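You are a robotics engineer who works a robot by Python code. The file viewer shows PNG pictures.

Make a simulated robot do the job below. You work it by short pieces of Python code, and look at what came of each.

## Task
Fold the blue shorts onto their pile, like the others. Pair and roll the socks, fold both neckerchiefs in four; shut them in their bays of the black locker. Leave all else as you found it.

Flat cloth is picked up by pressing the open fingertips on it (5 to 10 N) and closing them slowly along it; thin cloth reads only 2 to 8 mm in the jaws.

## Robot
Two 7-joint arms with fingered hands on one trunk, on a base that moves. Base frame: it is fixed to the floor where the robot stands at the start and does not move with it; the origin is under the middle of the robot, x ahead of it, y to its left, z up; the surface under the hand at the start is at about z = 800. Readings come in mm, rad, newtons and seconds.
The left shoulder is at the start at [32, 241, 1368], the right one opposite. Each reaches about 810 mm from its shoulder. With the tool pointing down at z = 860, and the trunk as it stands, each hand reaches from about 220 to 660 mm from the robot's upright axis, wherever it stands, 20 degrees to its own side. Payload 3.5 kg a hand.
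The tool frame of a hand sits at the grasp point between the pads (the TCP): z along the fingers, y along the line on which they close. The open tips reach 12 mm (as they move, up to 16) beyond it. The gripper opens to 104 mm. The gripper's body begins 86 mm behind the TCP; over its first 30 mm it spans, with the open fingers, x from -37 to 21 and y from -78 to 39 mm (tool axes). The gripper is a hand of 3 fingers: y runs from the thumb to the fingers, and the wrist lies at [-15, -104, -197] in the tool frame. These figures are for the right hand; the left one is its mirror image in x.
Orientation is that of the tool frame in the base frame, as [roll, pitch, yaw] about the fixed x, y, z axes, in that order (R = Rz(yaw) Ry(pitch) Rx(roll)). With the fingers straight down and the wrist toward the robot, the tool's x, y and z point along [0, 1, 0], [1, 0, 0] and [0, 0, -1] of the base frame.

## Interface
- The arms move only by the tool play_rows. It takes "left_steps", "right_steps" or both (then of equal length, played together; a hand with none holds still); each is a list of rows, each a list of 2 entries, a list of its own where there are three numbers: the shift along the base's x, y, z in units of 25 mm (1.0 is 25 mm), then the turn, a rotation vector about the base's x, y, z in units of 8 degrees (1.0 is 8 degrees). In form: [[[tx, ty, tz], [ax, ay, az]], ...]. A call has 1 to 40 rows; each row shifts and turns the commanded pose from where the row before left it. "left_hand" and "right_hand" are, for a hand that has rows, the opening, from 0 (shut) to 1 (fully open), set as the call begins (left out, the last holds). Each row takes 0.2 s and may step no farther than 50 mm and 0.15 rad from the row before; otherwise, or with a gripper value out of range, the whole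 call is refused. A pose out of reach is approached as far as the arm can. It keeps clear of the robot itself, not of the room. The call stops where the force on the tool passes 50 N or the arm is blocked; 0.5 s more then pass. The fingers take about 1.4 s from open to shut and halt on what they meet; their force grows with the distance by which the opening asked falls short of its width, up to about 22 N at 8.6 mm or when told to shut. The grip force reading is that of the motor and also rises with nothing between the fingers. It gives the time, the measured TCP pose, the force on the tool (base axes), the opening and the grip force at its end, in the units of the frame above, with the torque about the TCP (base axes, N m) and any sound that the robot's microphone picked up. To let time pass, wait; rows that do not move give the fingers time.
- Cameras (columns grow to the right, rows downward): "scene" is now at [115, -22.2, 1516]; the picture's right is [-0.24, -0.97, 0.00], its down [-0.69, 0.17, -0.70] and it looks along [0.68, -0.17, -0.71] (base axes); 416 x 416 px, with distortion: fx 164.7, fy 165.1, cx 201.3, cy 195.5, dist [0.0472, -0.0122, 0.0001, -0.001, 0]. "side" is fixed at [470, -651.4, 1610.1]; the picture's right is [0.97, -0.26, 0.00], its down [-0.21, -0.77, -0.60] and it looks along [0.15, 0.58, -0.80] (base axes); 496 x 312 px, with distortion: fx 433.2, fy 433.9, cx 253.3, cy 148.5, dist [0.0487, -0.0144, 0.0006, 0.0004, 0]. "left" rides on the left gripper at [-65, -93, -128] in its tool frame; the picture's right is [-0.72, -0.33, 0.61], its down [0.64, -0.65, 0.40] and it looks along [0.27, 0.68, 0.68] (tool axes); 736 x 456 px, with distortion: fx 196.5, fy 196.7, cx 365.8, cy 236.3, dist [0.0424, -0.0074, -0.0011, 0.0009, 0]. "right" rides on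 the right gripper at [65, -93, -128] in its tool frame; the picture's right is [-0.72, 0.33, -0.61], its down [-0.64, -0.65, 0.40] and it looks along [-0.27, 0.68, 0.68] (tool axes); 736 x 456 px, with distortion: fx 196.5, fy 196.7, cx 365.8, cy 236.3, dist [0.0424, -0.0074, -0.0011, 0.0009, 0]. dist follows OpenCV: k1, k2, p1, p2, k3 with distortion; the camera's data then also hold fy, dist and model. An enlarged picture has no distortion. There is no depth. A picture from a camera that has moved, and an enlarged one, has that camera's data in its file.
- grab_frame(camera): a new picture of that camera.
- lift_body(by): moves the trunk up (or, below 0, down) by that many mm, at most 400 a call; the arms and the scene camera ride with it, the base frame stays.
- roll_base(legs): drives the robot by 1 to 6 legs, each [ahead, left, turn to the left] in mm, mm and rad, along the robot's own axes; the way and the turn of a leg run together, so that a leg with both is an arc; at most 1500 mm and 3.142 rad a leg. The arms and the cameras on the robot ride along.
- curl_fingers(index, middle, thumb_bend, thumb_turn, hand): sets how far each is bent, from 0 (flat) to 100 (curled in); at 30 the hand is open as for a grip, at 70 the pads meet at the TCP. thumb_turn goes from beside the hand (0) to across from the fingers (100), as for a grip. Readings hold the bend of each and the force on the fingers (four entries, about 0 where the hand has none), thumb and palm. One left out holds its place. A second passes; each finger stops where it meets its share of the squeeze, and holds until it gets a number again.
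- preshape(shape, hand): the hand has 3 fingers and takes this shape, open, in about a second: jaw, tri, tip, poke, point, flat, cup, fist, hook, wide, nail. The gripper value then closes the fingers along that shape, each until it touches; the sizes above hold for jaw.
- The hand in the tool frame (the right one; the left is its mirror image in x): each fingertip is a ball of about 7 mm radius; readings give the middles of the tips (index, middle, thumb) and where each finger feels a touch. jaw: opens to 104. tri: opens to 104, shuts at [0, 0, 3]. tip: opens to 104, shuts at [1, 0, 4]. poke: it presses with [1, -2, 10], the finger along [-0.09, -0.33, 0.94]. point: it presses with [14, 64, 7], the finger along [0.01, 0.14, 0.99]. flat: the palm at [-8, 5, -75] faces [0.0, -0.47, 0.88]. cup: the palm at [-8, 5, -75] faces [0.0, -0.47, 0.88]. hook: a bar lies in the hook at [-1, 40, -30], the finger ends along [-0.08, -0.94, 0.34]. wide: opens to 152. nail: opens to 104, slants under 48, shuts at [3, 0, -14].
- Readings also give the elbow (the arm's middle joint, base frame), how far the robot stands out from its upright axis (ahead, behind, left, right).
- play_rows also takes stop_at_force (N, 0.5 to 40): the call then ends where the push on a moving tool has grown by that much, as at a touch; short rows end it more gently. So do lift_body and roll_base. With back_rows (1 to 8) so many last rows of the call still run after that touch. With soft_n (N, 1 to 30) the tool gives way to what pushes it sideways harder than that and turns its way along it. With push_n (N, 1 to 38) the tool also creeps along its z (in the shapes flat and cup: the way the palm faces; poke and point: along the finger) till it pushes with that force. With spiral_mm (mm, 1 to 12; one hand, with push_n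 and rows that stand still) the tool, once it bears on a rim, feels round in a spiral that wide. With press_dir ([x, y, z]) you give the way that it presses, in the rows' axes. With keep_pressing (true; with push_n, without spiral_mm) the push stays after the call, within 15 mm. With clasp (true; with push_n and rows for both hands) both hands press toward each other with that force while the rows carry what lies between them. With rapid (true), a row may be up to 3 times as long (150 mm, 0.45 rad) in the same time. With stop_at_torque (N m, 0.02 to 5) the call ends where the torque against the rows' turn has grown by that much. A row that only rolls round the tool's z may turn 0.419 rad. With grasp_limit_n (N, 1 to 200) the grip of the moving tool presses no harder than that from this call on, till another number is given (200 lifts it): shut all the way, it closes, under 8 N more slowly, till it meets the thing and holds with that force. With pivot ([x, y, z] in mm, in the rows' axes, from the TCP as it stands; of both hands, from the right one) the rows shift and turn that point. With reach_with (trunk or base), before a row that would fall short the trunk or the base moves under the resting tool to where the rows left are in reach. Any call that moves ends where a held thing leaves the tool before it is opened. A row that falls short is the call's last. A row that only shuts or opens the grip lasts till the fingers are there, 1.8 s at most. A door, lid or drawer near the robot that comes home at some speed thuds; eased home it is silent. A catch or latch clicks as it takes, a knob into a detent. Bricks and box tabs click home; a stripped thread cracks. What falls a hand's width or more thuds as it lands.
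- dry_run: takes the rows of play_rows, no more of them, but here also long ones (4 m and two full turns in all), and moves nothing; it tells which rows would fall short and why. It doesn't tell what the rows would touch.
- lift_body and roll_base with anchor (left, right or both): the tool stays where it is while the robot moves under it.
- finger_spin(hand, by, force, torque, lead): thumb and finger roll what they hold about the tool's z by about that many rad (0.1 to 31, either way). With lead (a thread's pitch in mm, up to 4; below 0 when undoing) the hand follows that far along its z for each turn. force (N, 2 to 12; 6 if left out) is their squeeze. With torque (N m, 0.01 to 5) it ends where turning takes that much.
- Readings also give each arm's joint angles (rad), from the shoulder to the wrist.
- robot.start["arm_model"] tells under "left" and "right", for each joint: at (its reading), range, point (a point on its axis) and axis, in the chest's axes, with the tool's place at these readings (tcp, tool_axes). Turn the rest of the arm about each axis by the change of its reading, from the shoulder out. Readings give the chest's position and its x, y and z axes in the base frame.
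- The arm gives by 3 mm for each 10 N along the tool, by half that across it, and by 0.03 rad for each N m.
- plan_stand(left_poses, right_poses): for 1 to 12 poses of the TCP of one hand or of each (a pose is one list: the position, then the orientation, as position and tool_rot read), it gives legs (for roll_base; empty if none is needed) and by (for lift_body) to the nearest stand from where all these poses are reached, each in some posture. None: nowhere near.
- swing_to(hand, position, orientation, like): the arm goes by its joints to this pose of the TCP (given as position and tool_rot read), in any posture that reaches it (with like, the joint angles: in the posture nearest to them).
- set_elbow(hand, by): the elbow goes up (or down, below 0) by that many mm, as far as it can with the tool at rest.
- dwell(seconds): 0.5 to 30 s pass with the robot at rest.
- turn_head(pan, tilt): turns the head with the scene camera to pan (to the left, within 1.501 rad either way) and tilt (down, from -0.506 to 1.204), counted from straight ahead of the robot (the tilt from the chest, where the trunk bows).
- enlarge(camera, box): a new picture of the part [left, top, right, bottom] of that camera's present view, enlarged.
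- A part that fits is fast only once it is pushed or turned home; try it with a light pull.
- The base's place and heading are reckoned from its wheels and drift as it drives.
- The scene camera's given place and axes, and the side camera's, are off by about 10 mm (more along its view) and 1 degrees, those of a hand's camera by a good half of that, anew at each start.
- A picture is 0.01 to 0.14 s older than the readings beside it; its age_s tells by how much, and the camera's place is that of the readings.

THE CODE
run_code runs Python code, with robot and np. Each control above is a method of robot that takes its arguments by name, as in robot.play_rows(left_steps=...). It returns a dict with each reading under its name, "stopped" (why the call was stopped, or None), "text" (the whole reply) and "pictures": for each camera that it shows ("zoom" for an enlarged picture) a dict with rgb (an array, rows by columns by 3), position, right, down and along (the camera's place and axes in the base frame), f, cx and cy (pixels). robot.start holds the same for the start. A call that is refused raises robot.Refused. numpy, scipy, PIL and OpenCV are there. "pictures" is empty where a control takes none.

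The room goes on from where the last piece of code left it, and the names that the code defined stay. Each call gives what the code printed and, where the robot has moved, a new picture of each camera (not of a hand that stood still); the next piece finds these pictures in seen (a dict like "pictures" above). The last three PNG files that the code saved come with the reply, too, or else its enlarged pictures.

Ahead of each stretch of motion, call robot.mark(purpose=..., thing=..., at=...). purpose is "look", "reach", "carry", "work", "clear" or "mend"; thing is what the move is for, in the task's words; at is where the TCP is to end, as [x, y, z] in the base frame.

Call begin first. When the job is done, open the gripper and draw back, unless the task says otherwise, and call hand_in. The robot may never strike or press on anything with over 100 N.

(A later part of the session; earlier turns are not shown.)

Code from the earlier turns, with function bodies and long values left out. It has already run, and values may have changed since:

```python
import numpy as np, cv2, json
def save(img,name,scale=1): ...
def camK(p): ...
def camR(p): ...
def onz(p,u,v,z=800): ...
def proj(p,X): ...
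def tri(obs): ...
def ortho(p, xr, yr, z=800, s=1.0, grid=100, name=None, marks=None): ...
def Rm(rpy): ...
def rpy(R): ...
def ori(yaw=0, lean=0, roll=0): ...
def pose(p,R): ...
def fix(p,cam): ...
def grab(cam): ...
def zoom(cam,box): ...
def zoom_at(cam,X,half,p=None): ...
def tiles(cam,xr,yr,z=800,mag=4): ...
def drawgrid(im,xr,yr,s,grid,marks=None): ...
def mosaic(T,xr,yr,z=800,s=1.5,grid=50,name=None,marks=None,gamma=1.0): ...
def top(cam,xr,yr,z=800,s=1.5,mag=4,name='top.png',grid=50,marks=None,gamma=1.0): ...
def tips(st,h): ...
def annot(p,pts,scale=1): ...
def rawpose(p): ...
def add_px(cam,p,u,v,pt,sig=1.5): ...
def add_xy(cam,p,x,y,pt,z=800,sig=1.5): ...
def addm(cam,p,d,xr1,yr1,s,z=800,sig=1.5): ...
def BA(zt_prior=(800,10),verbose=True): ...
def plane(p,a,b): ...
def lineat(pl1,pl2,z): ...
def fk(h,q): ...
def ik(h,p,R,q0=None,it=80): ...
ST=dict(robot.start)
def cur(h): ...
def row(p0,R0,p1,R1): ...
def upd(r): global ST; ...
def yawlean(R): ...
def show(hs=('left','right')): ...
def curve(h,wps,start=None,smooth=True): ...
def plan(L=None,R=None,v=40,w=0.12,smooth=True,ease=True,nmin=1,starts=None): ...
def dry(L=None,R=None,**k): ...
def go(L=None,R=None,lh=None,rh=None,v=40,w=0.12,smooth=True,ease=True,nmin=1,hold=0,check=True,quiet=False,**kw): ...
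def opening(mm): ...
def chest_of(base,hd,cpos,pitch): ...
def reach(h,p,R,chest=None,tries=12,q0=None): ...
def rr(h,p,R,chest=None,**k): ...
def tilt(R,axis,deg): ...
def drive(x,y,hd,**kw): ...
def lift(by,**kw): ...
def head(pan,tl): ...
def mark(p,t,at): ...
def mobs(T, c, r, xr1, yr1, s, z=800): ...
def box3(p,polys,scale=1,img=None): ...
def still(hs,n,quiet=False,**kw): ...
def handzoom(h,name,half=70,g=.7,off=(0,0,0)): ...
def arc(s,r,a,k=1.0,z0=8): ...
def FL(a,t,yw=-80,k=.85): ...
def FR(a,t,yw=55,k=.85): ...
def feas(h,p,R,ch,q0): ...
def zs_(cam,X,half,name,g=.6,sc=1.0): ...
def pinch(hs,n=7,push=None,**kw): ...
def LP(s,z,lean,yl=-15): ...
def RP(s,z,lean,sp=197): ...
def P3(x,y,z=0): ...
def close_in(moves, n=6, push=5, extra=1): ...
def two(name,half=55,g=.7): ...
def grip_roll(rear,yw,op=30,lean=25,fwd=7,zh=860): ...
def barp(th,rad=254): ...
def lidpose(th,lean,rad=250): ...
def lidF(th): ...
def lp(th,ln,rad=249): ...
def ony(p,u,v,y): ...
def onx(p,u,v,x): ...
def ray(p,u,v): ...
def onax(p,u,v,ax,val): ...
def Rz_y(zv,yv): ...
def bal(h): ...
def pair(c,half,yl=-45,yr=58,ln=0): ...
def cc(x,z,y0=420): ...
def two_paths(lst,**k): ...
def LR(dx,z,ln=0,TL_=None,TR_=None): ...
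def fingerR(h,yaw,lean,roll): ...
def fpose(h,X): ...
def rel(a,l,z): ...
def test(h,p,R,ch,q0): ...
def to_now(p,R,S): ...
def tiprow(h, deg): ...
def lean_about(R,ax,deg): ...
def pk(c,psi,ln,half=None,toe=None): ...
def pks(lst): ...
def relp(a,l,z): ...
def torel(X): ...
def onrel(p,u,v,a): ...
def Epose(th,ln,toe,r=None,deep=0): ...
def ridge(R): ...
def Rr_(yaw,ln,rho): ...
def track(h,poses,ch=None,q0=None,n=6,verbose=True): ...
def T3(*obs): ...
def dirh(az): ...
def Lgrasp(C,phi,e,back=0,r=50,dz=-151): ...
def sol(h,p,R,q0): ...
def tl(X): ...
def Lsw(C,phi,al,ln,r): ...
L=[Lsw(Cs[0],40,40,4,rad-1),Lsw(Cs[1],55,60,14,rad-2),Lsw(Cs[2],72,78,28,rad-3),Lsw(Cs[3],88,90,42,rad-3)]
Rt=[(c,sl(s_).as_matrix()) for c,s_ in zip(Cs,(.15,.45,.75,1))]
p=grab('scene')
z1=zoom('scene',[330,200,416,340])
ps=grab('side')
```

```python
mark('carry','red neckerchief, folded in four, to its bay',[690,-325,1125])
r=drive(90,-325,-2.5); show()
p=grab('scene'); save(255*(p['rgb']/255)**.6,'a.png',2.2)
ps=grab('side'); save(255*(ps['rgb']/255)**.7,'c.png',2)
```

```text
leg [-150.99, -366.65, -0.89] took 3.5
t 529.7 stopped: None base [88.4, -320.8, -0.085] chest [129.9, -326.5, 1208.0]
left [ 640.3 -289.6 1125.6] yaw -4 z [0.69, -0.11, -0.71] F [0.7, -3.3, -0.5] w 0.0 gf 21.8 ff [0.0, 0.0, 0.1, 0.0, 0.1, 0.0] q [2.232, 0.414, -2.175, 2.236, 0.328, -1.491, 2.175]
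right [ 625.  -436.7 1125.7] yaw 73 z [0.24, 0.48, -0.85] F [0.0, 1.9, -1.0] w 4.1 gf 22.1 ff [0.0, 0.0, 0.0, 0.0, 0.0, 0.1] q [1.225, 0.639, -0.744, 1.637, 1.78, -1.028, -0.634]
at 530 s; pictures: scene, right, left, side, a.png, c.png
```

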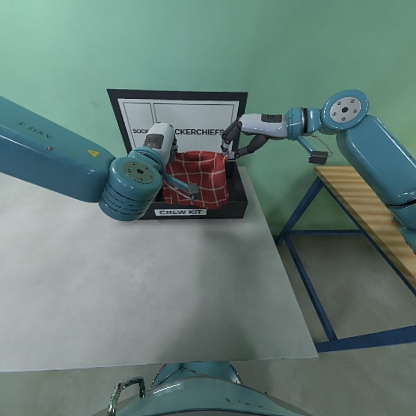

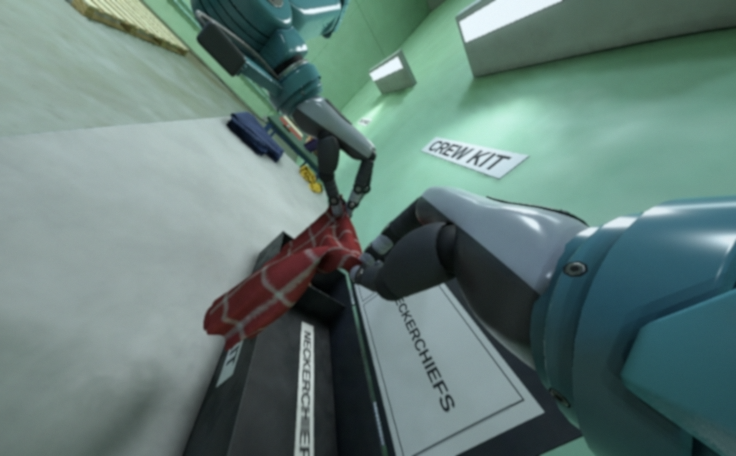

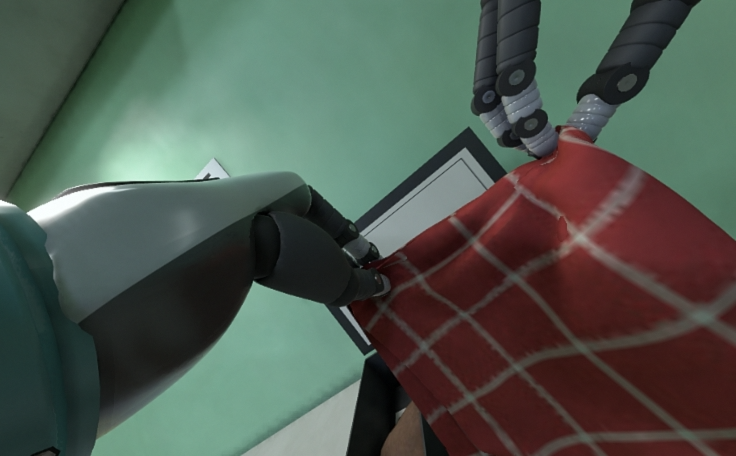

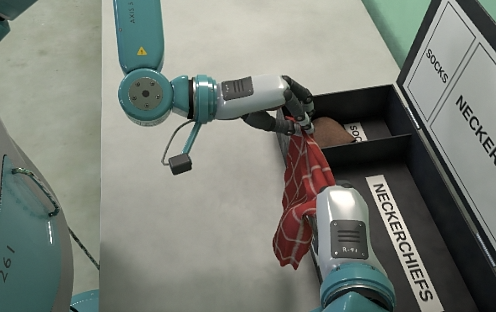

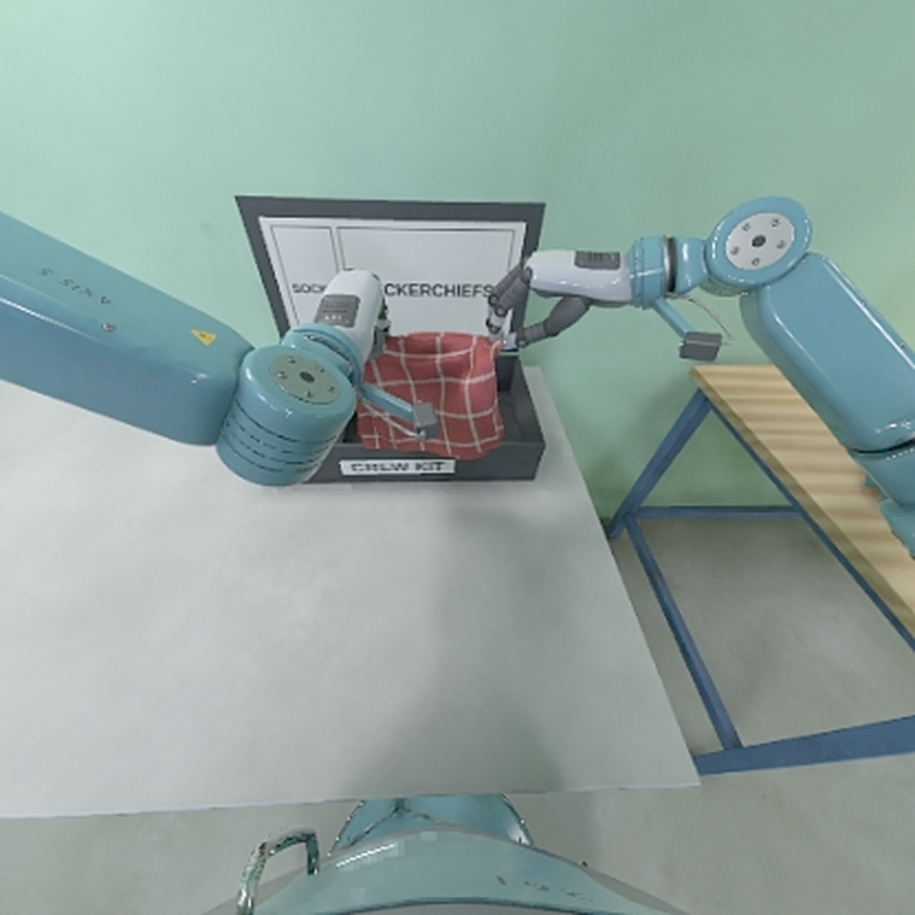

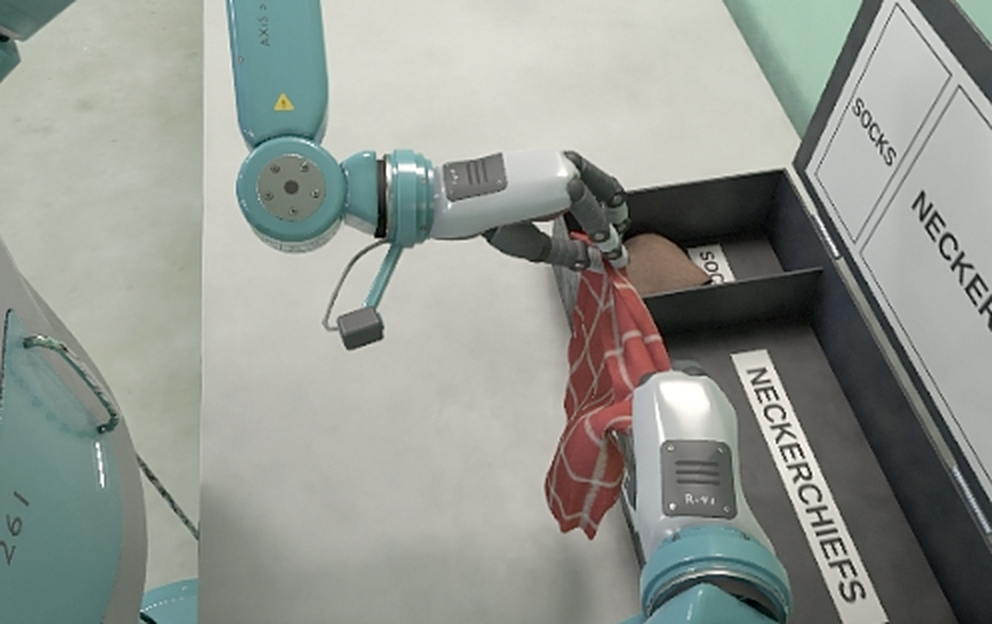

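```python
z1=zoom('scene',[195,150,275,230]); save(255*(z1['rgb']/255)**.5,'a.png',2)
z2=zoom('right',[150,215,450,456]); save(255*(z2['rgb']/255)**.5,'b.png',1.3); print(z2['rgb'].shape)
z3=zoom('side',[255,95,345,152]); save(255*(z3['rgb']/255)**.7,'c.png',2)
print(proj(z3,tips(ST,'left'))*2)
print('table edge',[onz(p,u_/2.2,v_/2.2,802).round() for u_,v_ in ((10,817),(300,802),(700,784))])
print('front bottom',[onz(p,u_/2.2,v_/2.2,802).round() for u_,v_ in ((305,482),(535,479))],'RF top',onz(p,546/2.2,443/2.2,905).round())
```

```text
(454, 736, 3)
[[557.5 408.3]
 [519.  300.5]
 [466.8 427. ]]
table edge [array([283.,  81., 802.]), array([ 267., -200.,  802.]), array([ 243., -619.,  802.])]
front bottom [array([ 677., -130.,  802.]), array([ 651., -555.,  802.])] RF top [ 647. -552.  905.]
at 530 s; pictures: a.png, b.png, c.png
```

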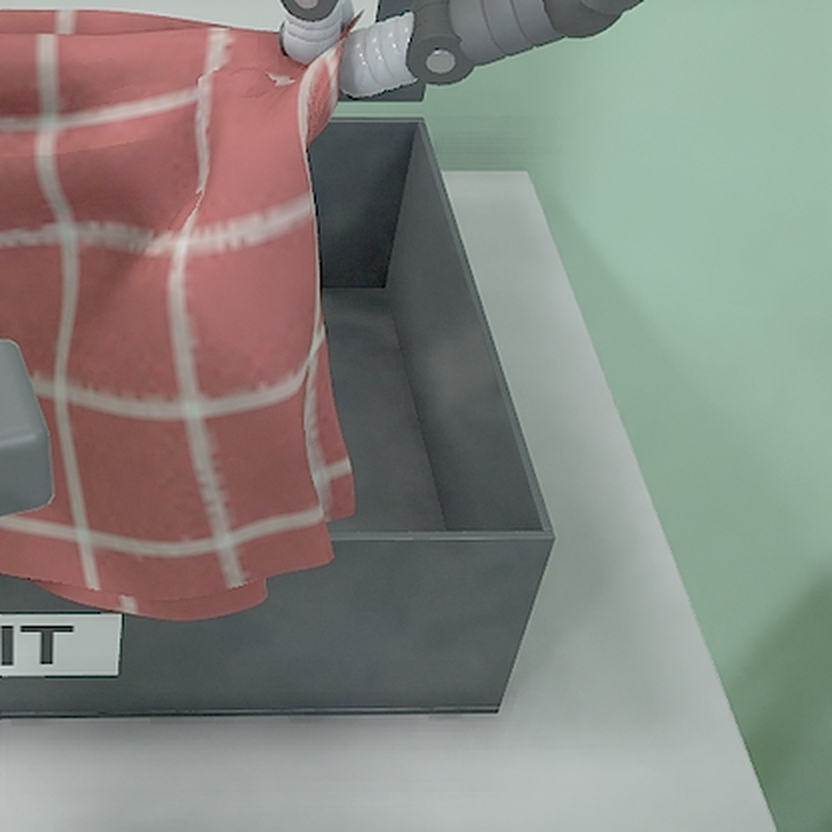

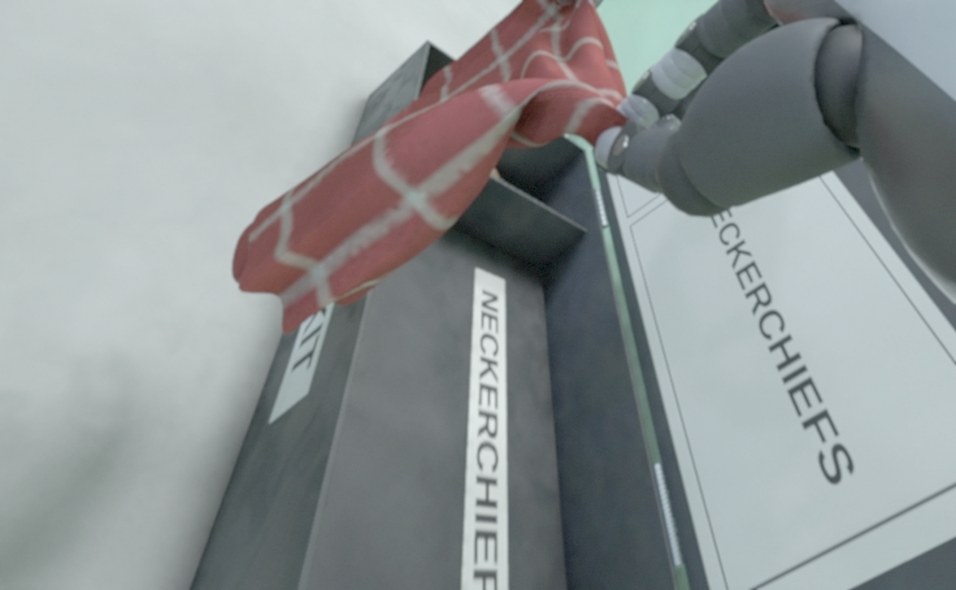

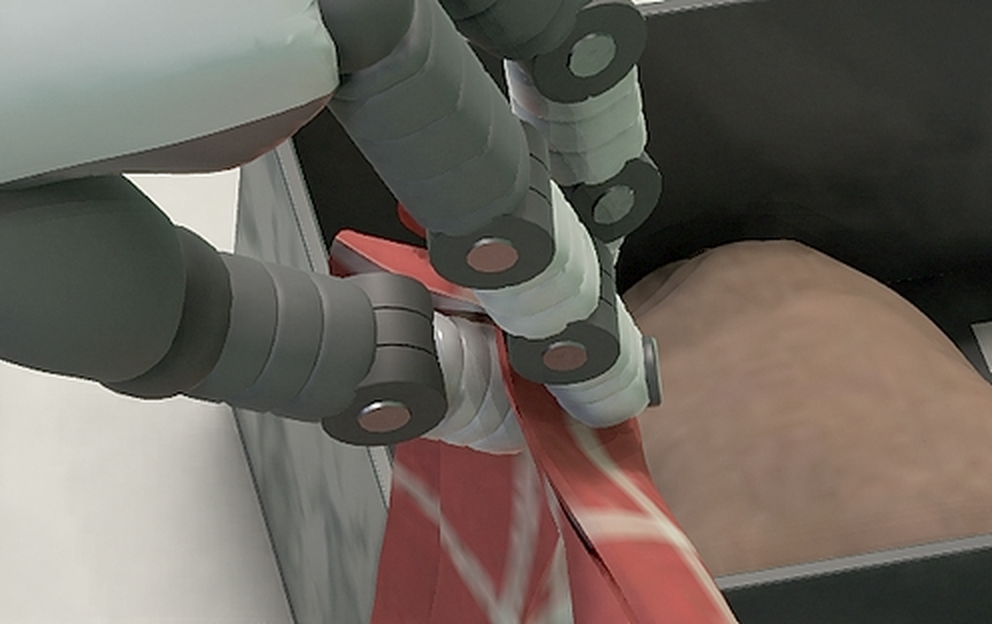

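```python
s=1.3
for nm,(u_,v_,z_) in dict(ft1=(370,291,905),ft2=(300,589,905),fb1=(283,335,802),fb2=(191,589,802),bf1=(545,285,805),bf2=(567,589,805),bt1=(585,150,905),bt2=(676,589,905),div=(585,230,878),LF=(429,41,905)).items(): print(nm,onz(z2,u_/s,v_/s,z_).round())
for nm,(u_,v_,z_) in dict(RFt=(553,537,905),RFb=(498,712,802),RBt=(422,119,905),RBfl=(385,288,805)).items(): print(nm,onz(z1,u_/2,v_/2,z_).round())
for nm,a,b in (('bottom right 1',(283,333),(590,538)),('bottom right 2',(240,290),(562,533))):
    print(nm,tri([(z2,a[0]/s,a[1]/s),(ps,b[0]/2,b[1]/2)]))
```

```text
ft1 [ 665. -357.  905.]
ft2 [ 657. -487.  905.]
fb1 [ 667. -329.  802.]
fb2 [ 659. -455.  802.]
bf1 [ 939. -213.  805.]
bf2 [ 919. -471.  805.]
bt1 [941. -66. 905.]
bt2 [ 913. -502.  905.]
div [ 939. -183.  878.]
LF [684. -49. 905.]
RFt [ 645. -551.  905.]
RFb [ 647. -552.  802.]
RBt [ 907. -567.  905.]
RBfl [ 909. -565.  805.]
bottom right 1 (array([ 598.8, -428.2,  962.9]), [0.4, 0.4])
bottom right 2 (array([ 576.8, -421.4,  971. ]), [1.5, 1.5])
at 530 s; pictures: none, as the robot has not moved
```

```python
z4=zoom('side',[0,140,130,312]); save(255*(z4['rgb']/255)**.7,'c.png',1.8); print(z4['rgb'].shape)
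for u_,v_ in ((146,530),(135,450),(140,600),(75,340)):
    print(onax(ps,u_/2,v_/2,1,-325).round())
print(ST['chest position'],ST['chest axes'])
# the earlier view of the torso from the right hand's camera, in robot axes, is gone; use the present one
pr_=grab('right'); save(255*(pr_['rgb']/255)**.7,'b.png',1.3)
```

```text
(312, 496, 3)
[ 266. -325.  944.]
[ 298. -325. 1068.]
[ 217. -325.  807.]
[ 310. -325. 1200.]
[129.9, -326.5, 1208.0] [[0.989, -0.0783, -0.1255], [0.079, 0.9969, 0.0003], [0.1251, -0.0102, 0.9921]]
at 530 s; pictures: c.png, b.png
```

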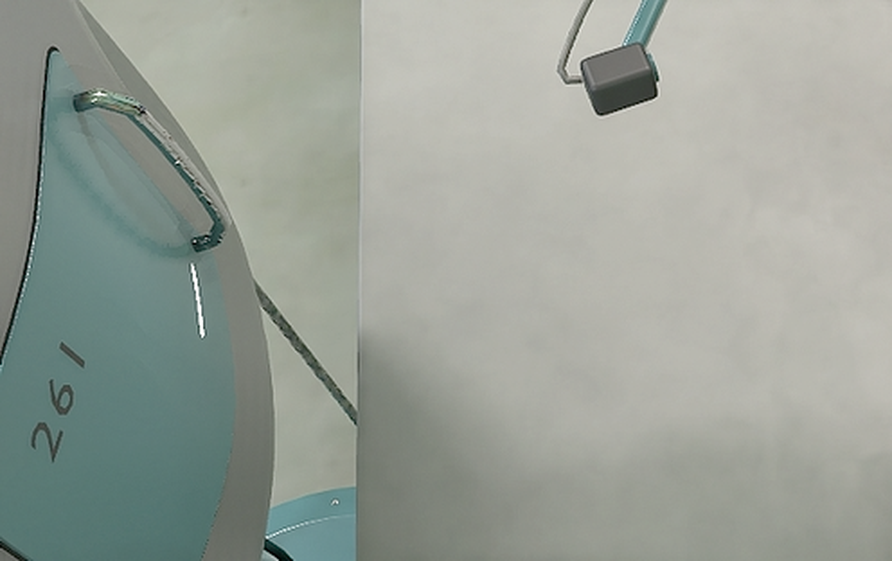

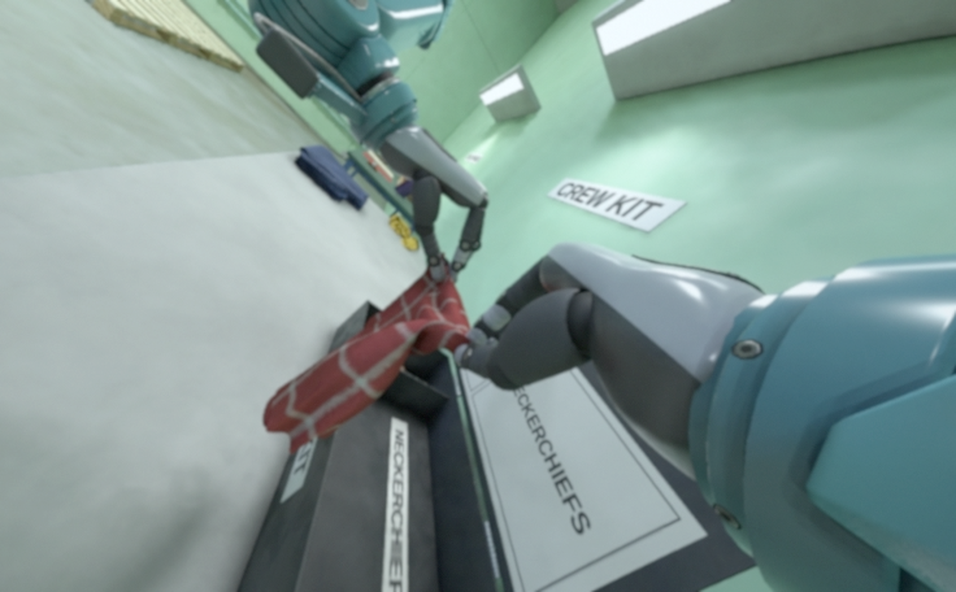

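```python
pts=[(197,245),(160,280),(100,325),(30,368),(0,376)]
ax0=np.array([107,36]); a=np.radians(48.8-2.6); Rm2=np.array([[np.cos(a),np.sin(a)],[-np.sin(a),np.cos(a)]])
for z_ in (850,900,950,1000):
    print(z_,[(Rm2@(onz(ps,u_/2,v_/2,z_)[:2]-ax0)).round().astype(int).tolist() for u_,v_ in pts])
sil=[(225,210),(258,290),(274,440),(266,540)]
for z_ in (850,900,950,1000):
    print(z_,[torel(onz(z4,u_/1.8,v_/1.8,z_))[:2].round().astype(int).tolist() for u_,v_ in sil])
```

```text
850 [[139, -130], [82, -128], [7, -115], [-66, -92], [-87, -73]]
900 [[115, -170], [61, -168], [-10, -156], [-77, -134], [-97, -117]]
950 [[90, -210], [40, -208], [-26, -197], [-89, -177], [-107, -161]]
1000 [[65, -250], [19, -248], [-42, -237], [-100, -219], [-117, -204]]
850 [[108, 184], [131, 127], [146, 34], [146, -20]]
900 [[128, 153], [150, 100], [164, 13], [163, -38]]
950 [[148, 122], [168, 72], [181, -9], [181, -56]]
1000 [[168, 91], [187, 45], [199, -30], [198, -73]]
at 530 s; pictures: none, as the robot has not moved
```

```python
bx,by,bh=ST['robot x, y, heading']; hd=np.degrees(bh)
fw=np.array([np.cos(bh),np.sin(bh),0]); lf=np.array([-np.sin(bh),np.cos(bh),0]); B3=np.c_[fw,lf,[0,0,1]]
ba=np.radians(-3.8); bu=np.array([np.cos(ba),np.sin(ba),0]); bv=np.array([-np.sin(ba),np.cos(ba),0]); B0=np.array([669,-357,0.])  # inner front wall
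def bay(d,l,z): return B0+bu*d+bv*l+[0,0,z]
def tobay(X): X=np.array(X)-B0; return np.array([X@bu,X@bv,X[2]]).round(1)
def bayR(yaw,t): return lean_about(ori(-3.8+yaw,0),-bv,t)
pL,RL=cur('left'); pR,RR=cur('right'); print(tobay(pL),tobay(pR),np.linalg.norm(pL-pR))
def lay(d,z,tl_,tr_,dr=0,l0=2,half=72,yr=42,yl=-10):
    return (bay(d,l0+half,z),bayR(yl,tl_)),(bay(d+dr,l0-half,z),bayR(yr,tr_))
W=[lay(30,1125,42,35,15,yr=50,yl=-5),lay(30,1066,42,35,15,yr=50,yl=-5),lay(35,985,32,28,12),lay(110,915,24,22,6),lay(160,865,19,18,3),lay(188,836,17,16,2)]
ch=chest_of((bx,by),hd,(63,0,1149),11)
q=track('left',[W[0][0]]); track('left',[w[0] for w in W[1:]],ch,q)
q=track('right',[W[0][1]]); track('right',[w[1] for w in W[1:]],ch,q)
for w in W[2:]:
    print([tobay(w[i][0]+w[i][1]@np.array(v)*1.0).round().tolist() for i,v in ((0,[-65,-93,-128]),(0,[15,-104,-197]),(1,[65,-93,-128]),(1,[-15,-104,-197]))])
```

```text
[ -33.1   65.3 1125.6] [ -38.6  -82.4 1125.7] 147.8935766015549
   l err 0 [2.24, 0.4, -2.22, 1.99, 0.37, -1.23, 2.02] marg 0.35 j3 elbow [314, 337, 1338]
   l err 0 [2.31, 0.43, -2.19, 2.07, 0.37, -1.3, 2.02] marg 0.37 j3 elbow [334, 344, 1279]
   l err 0 [2.2, 0.41, -2.26, 1.98, 0.38, -1.12, 1.97] marg 0.31 j3 elbow [349, 340, 1250]
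   l err 0 [2.03, 0.29, -2.29, 1.52, 0.5, -0.78, 1.86] marg 0.27 j3 elbow [373, 306, 1204]
   l err 0 [1.88, 0.14, -2.36, 1.08, 0.74, -0.51, 1.66] marg 0.21 j3 elbow [384, 261, 1161]
   l err 0 [1.74, 0.0, -2.43, 0.7, 1.14, -0.35, 1.3] marg 0.14 j3 elbow [384, 223, 1118]
   r err 0 [1.42, 0.51, -1.03, 1.72, 0.78, -1.03, 0.09] marg 0.79 j4 elbow [333, -365, 1144]
   r err 0 [1.46, 0.52, -1.0, 1.82, 0.76, -1.08, 0.12] marg 0.70 j4 elbow [348, -371, 1078]
   r err 0 [1.31, 0.5, -1.03, 1.78, 0.62, -1.06, 0.29] marg 0.73 j4 elbow [337, -364, 1037]
   r err 0 [1.33, 0.35, -1.08, 1.3, 0.78, -0.83, 0.05] marg 0.75 j2 elbow [354, -319, 1035]
   r err 0 [1.39, 0.13, -1.08, 0.75, 1.05, -0.67, -0.32] marg 0.53 j2 elbow [369, -255, 1046]
   r err 19 [1.5, -0.15, -1.16, 0.07, 1.62, -0.56, -0.92] marg 0.04 j4 elbow [372, -204, 1064]
[[-120.0, 26.0, 1039.0], [-154.0, 107.0, 1099.0], [-112.0, -84.0, 1045.0], [-105.0, -151.0, 1127.0]]
[[-36.0, 26.0, 990.0], [-61.0, 107.0, 1054.0], [-36.0, -84.0, 992.0], [-20.0, -151.0, 1072.0]]
[[21.0, 26.0, 952.0], [2.0, 107.0, 1019.0], [16.0, -84.0, 952.0], [38.0, -151.0, 1032.0]]
[[52.0, 26.0, 928.0], [35.0, 107.0, 995.0], [46.0, -84.0, 928.0], [71.0, -151.0, 1007.0]]
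at 530 s; pictures: none, as the robot has not moved
```

```python
mark('carry','red neckerchief, folded in four, into its bay',bay(186,2,836))
w=lay(28,1125,42,35,17,yr=52,yl=-5)
go([w[0]],[w[1]],v=18,w=.07)
r=lift(-59); show()
pL,RL=cur('left'); pR,RR=cur('right'); print(tobay(pL),tobay(pR),np.linalg.norm(pL-pR))
ps=grab('side'); save(255*(ps['rgb']/255)**.7,'c.png',2)
z2=zoom('right',[100,180,450,456]); save(255*(z2['rgb']/255)**.5,'b.png',1.3)
z1=zs_('scene',bay(30,0,960),55,'a.png',.55,2)
```

```text
t 533.3 stopped: None base [88.3, -321.0, -0.085] chest [130.0, -326.5, 1207.7]
left [ 700.  -286.9 1123.8] yaw -11 z [0.67, -0.05, -0.74] F [1.4, -2.3, 0.1] w 0.0 gf 22.0 ff [0.0, 0.0, 0.0, 0.0, 0.0, 0.0] q [2.227, 0.405, -2.203, 2.002, 0.361, -1.248, 2.016]
right [ 708.8 -429.8 1122.7] yaw 53 z [0.57, -0.04, -0.82] F [0.1, 3.4, 0.0] w 4.2 gf 21.3 ff [0.0, 0.0, 0.1, 0.0, 0.1, 0.0] q [1.395, 0.497, -0.993, 1.726, 0.796, -1.042, 0.03]
["left joints allow a turn about the tool's z of: [6.283, -1.745]", "right joints allow a turn about the tool's z of: [2.269, -2.094]"]
chest [148.6, -327.1, 1150.8] [[0.9813, -0.0778, -0.176], [0.0791, 0.9969, 0.0], [0.1755, -0.0139, 0.9844]] [-243.0, 511.0] out [655.0, 240.0, 432.0, 418.0]
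t 534.6 stopped: None base [88.2, -321.0, -0.085] chest [148.6, -327.1, 1150.8]
left [ 701.1 -285.8 1066.8] yaw -10 z [0.67, -0.04, -0.74] F [-0.1, -2.5, -0.1] w 0.0 gf 22.1 ff [0.0, 0.0, 0.0, 0.0, 0.0, 0.1] q [1.344, 0.501, -1.126, 2.072, 0.026, -1.497, 1.117]
right [ 708.3 -428.1 1065.9] yaw 54 z [0.57, -0.04, -0.82] F [-0.3, 3.0, 0.3] w 4.2 gf 21.7 ff [0.0, 0.0, 0.1, 0.0, 0.0, 0.0] q [1.306, 0.422, -0.794, 1.808, 0.721, -1.197, -0.058]
[  27.3   73.2 1066.8] [  43.9  -68.3 1065.9] 142.48487639044365
at 536 s; pictures: scene, right, left, side, c.png, b.png, a.png
```

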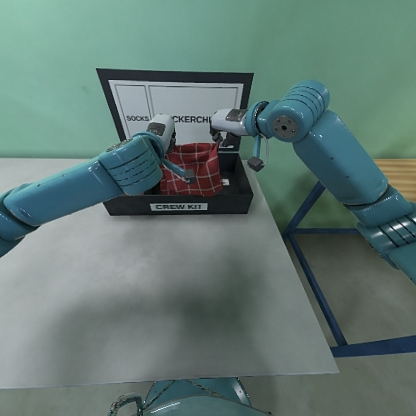

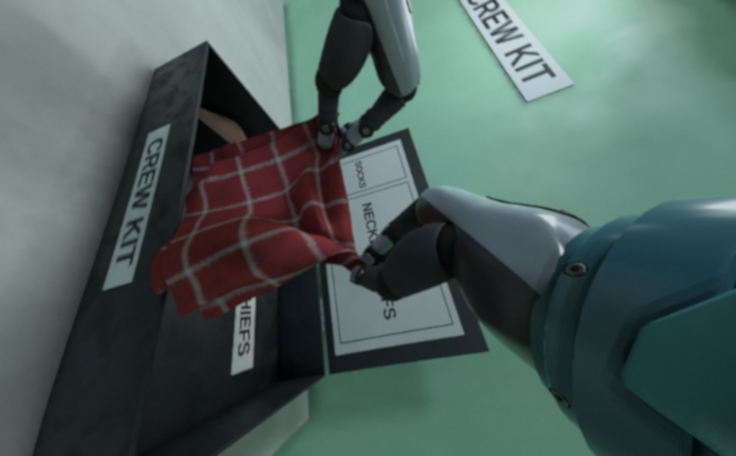

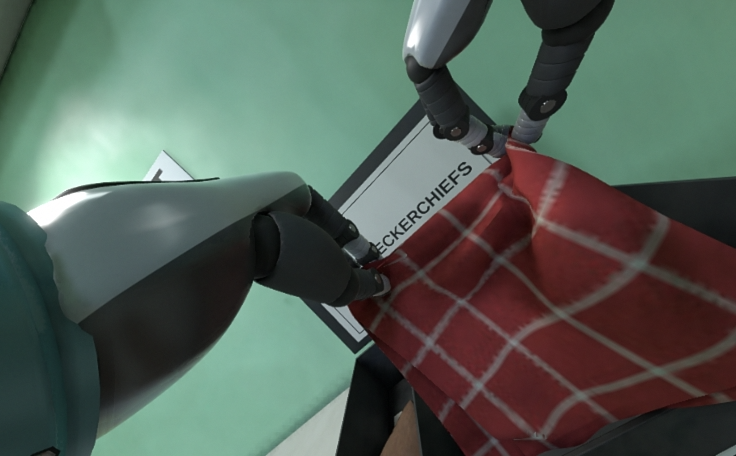

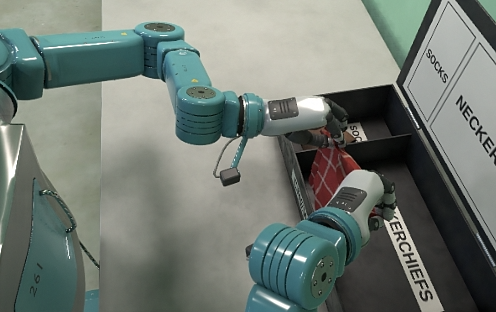

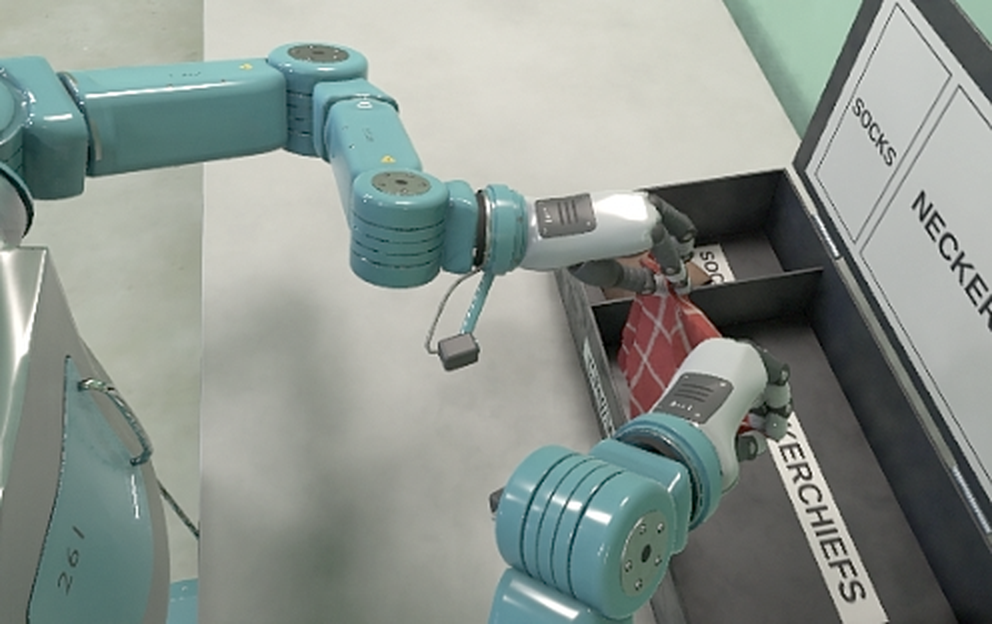

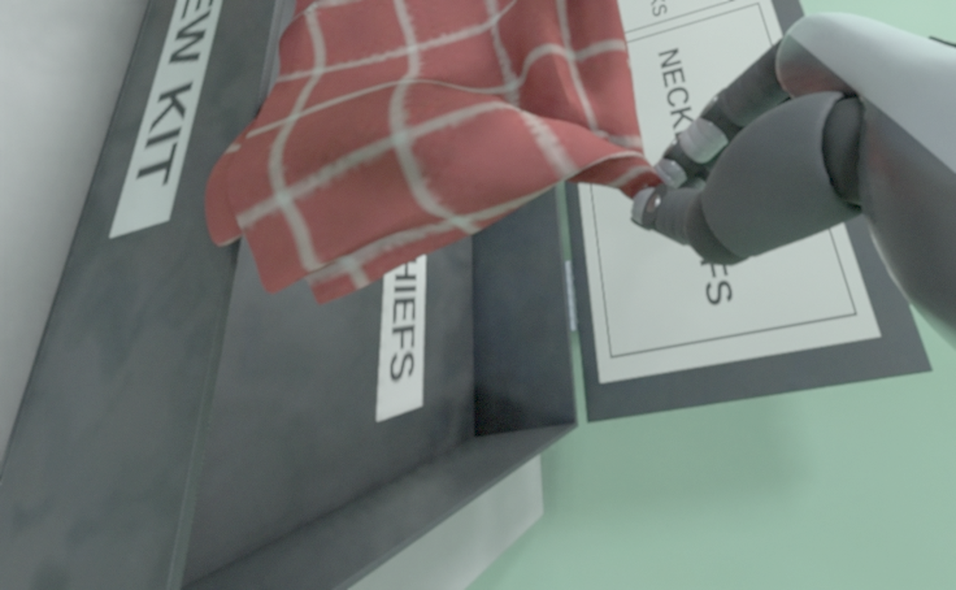

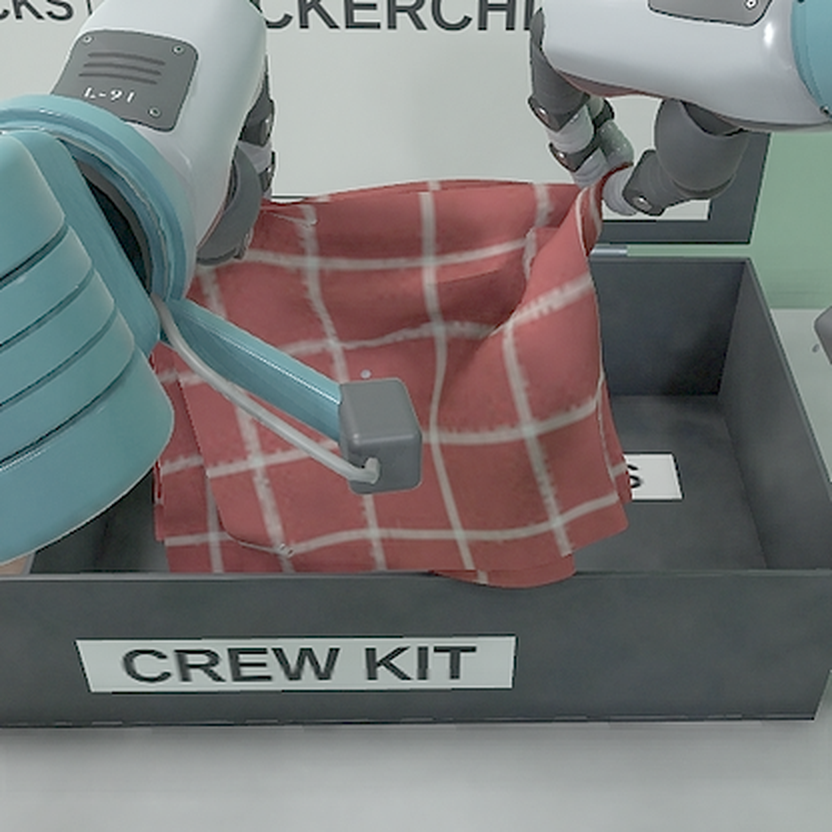

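```python
W=[lay(42,1082,41,34,20,yr=52,yl=-6,half=70.5,l0=-2),lay(62,1072,39,33,22,yr=50,yl=-7,half=70.5,l0=-4),lay(60,1035,36,31,22,yr=48,yl=-8,half=70.5,l0=-6)]
go([w[0] for w in W],[w[1] for w in W],v=14,w=.06)
ps=grab('side'); save(255*(ps['rgb']/255)**.7,'c.png',2)
z2=zoom('right',[100,120,450,400]); save(255*(z2['rgb']/255)**.5,'b.png',1.3)
z1=zs_('scene',bay(30,0,960),55,'a.png',.55,2)
```

```text
t 538.3 stopped: None base [88.3, -321.0, -0.085] chest [151.2, -327.7, 1148.6]
left [ 733.2 -297.9 1035.3] yaw -14 z [0.59, -0.04, -0.81] F [0.2, -4.2, -0.6] w 0.0 gf 21.8 ff [0.0, 0.0, 0.1, 0.0, 0.0, 0.0] q [1.353, 0.464, -1.127, 1.895, 0.134, -1.363, 1.052]
right [ 747.1 -438.6 1037.4] yaw 49 z [0.51, -0.04, -0.86] F [-0.6, 3.2, 0.4] w 4.2 gf 21.5 ff [0.0, 0.0, 0.1, 0.0, 0.0, 0.0] q [1.299, 0.375, -0.796, 1.616, 0.724, -1.124, -0.091]
["left joints allow a turn about the tool's z of: [3.665, -1.571]", "right joints allow a turn about the tool's z of: [2.793, -1.571]"]
at 539 s; pictures: scene, right, left, side, c.png, b.png, a.png
```

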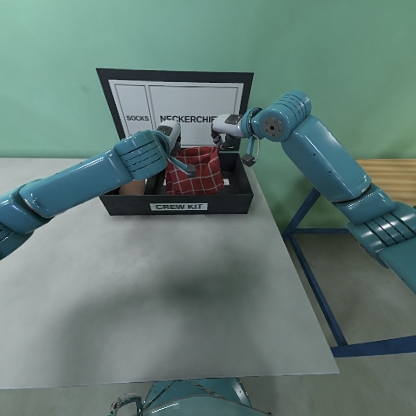

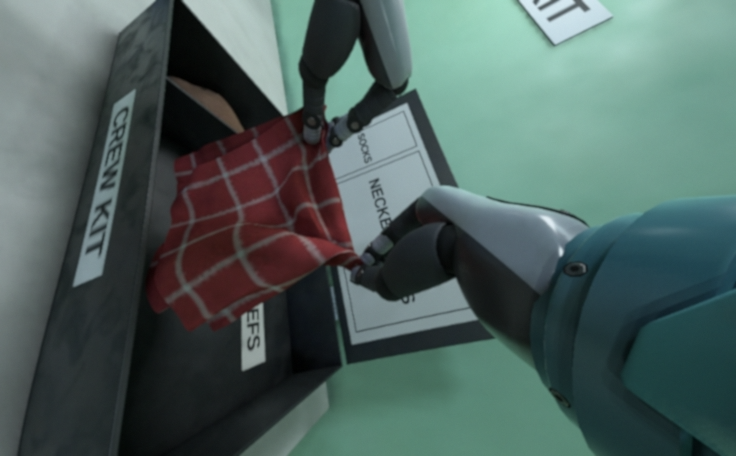

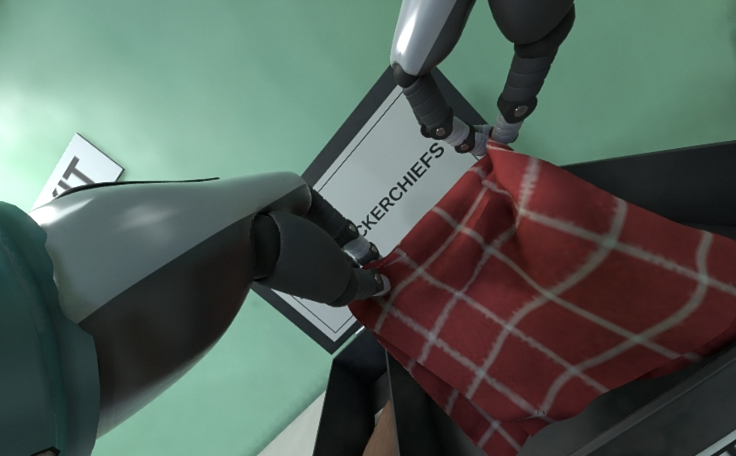

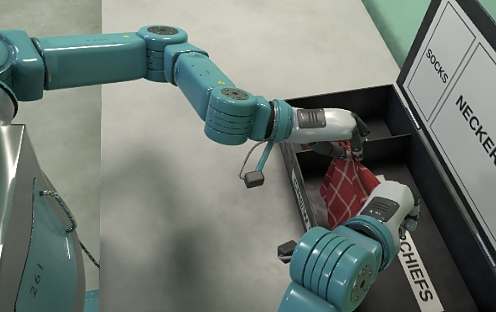

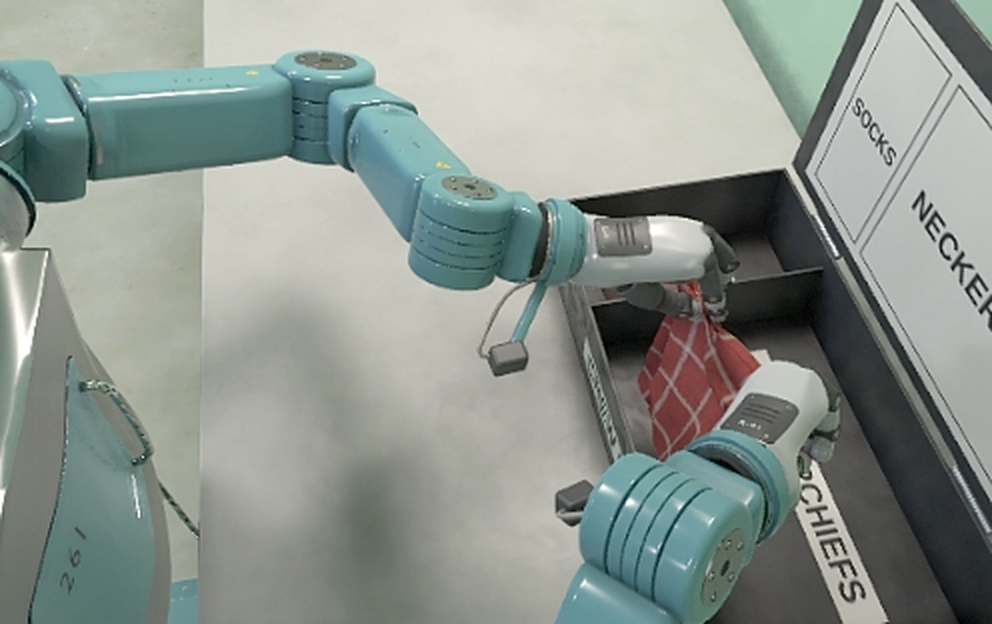

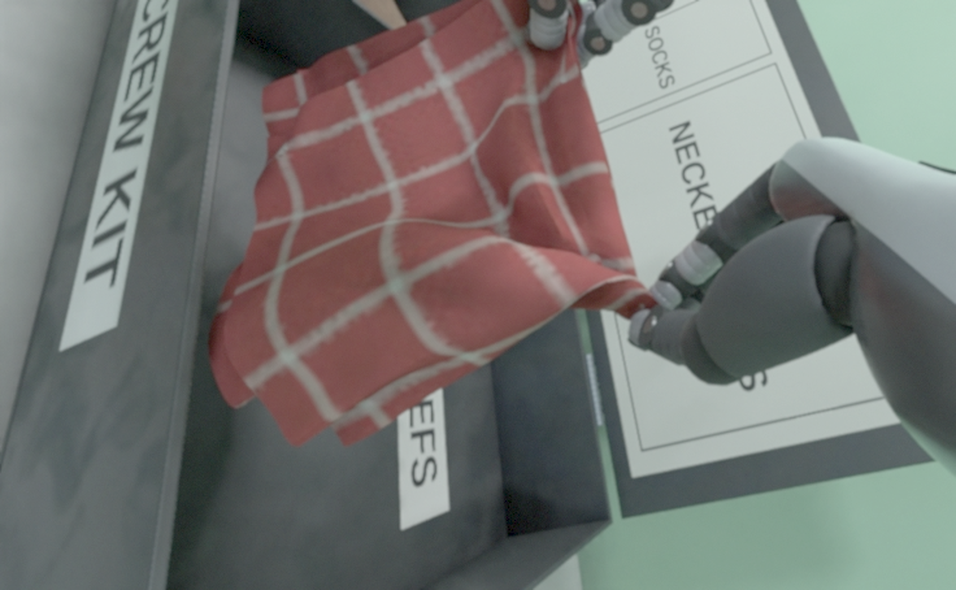

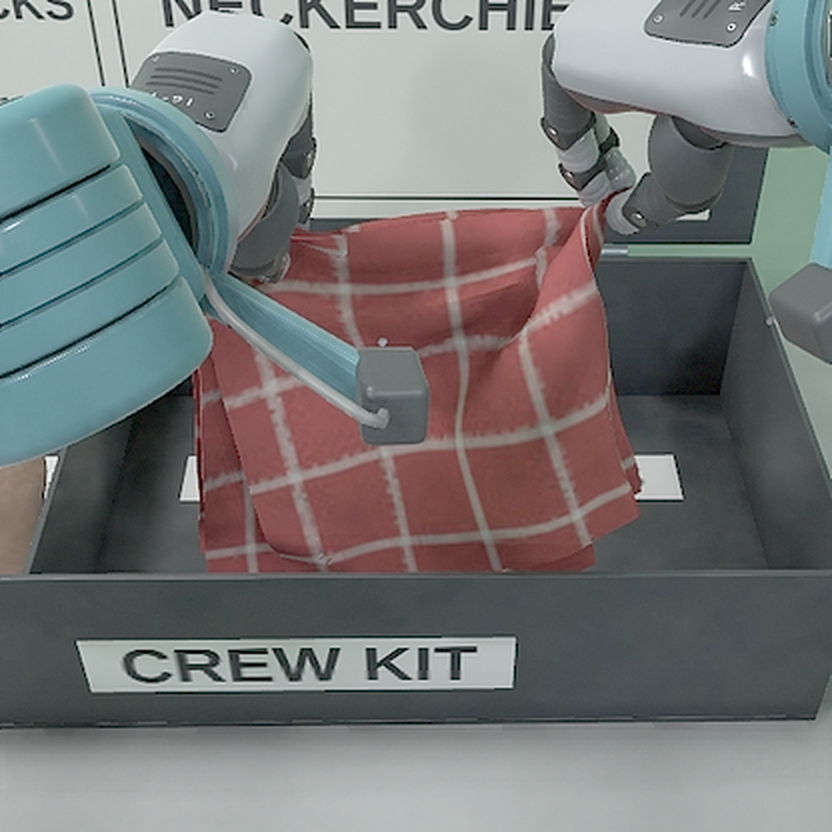

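```python
s=1.3
for nm,obs in dict(BL=[(z2,263/s,90/s),(ps,638/2,378/2)],BR=[(z2,292/s,445/s),(z1,638/2,518/2)],BR2=[(z2,235/s,407/s),(z1,594/2,570/2)]).items():
    X,e=tri(obs); print(nm,tobay(X),e)
k=dict(half=69.5,l0=-6,yl=-10)
W=[lay(42,1005,33,29,20,yr=46,**k),lay(42,980,31,28,20,yr=45,**k),lay(75,950,28,26,15,yr=43,**k),lay(120,912,24,23,9,yr=41,**k),lay(160,868,20,21,3,yr=38,**k),lay(186,836,18,20,-2,yr=36,**k)]
dry([w[0] for w in W],[w[1] for w in W],v=14,w=.06)
```

```text
BL [ 51.5 129.  824.3] [1.2, 1.2]
BR [ 23.6 -96.8 909.4] [4.2, 4.2]
BR2 [ 20.2 -78.3 881.2] [5.3, 5.3]
21 rows: every row is in reach
at 540 s; pictures: scene, side
```

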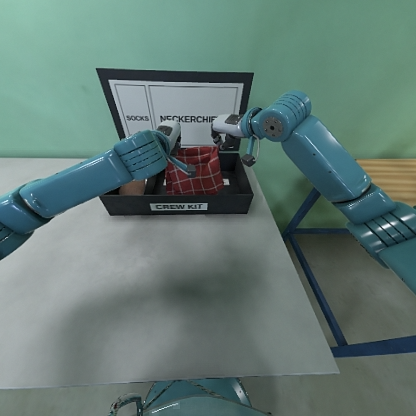

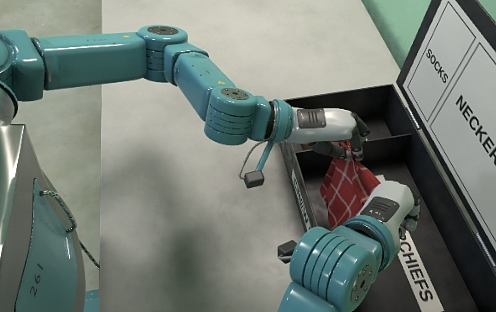

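```python
W=[lay(50,1010,33,29,21,yr=46,**k),lay(34,984,31,28,21,yr=45,**k),lay(68,952,28,26,16,yr=43,**k),lay(116,912,24,23,10,yr=41,**k),lay(160,868,20,21,4,yr=38,**k)]
go([w[0] for w in W],[w[1] for w in W],v=13,w=.06)
ps=grab('side'); save(255*(ps['rgb']/255)**.7,'c.png',2)
p=grab('right'); save(255*(p['rgb']/255)**.5,'b.png',1.3)
p=grab('left'); save(255*(p['rgb']/255)**.5,'a.png',1.3)
```

```text
t 544.6 stopped: None base [88.3, -321.0, -0.085] chest [151.1, -327.8, 1148.9]
left [ 834.3 -305.1  865.9] yaw -15 z [0.34, -0.02, -0.94] F [-0.3, -1.5, -0.4] w 0.0 gf 21.4 ff [0.0, 0.1, 0.1, 0.0, 0.0, 0.0] q [1.321, 0.215, -1.208, 1.042, 0.349, -0.836, 0.855]
right [ 827.  -444.2  865.8] yaw 36 z [0.36, -0.03, -0.93] F [0.3, -0.2, -0.5] w 4.1 gf 21.6 ff [0.1, 0.0, 0.0, 0.2, 0.0, 0.1] q [1.239, 0.127, -0.834, 0.874, 0.735, -0.719, -0.239]
["left joints allow a turn about the tool's z of: [0.524, -1.047]", "right joints allow a turn about the tool's z of: [1.396, -0.349]"]
at 545 s; pictures: scene, right, left, side, c.png, b.png, a.png
```

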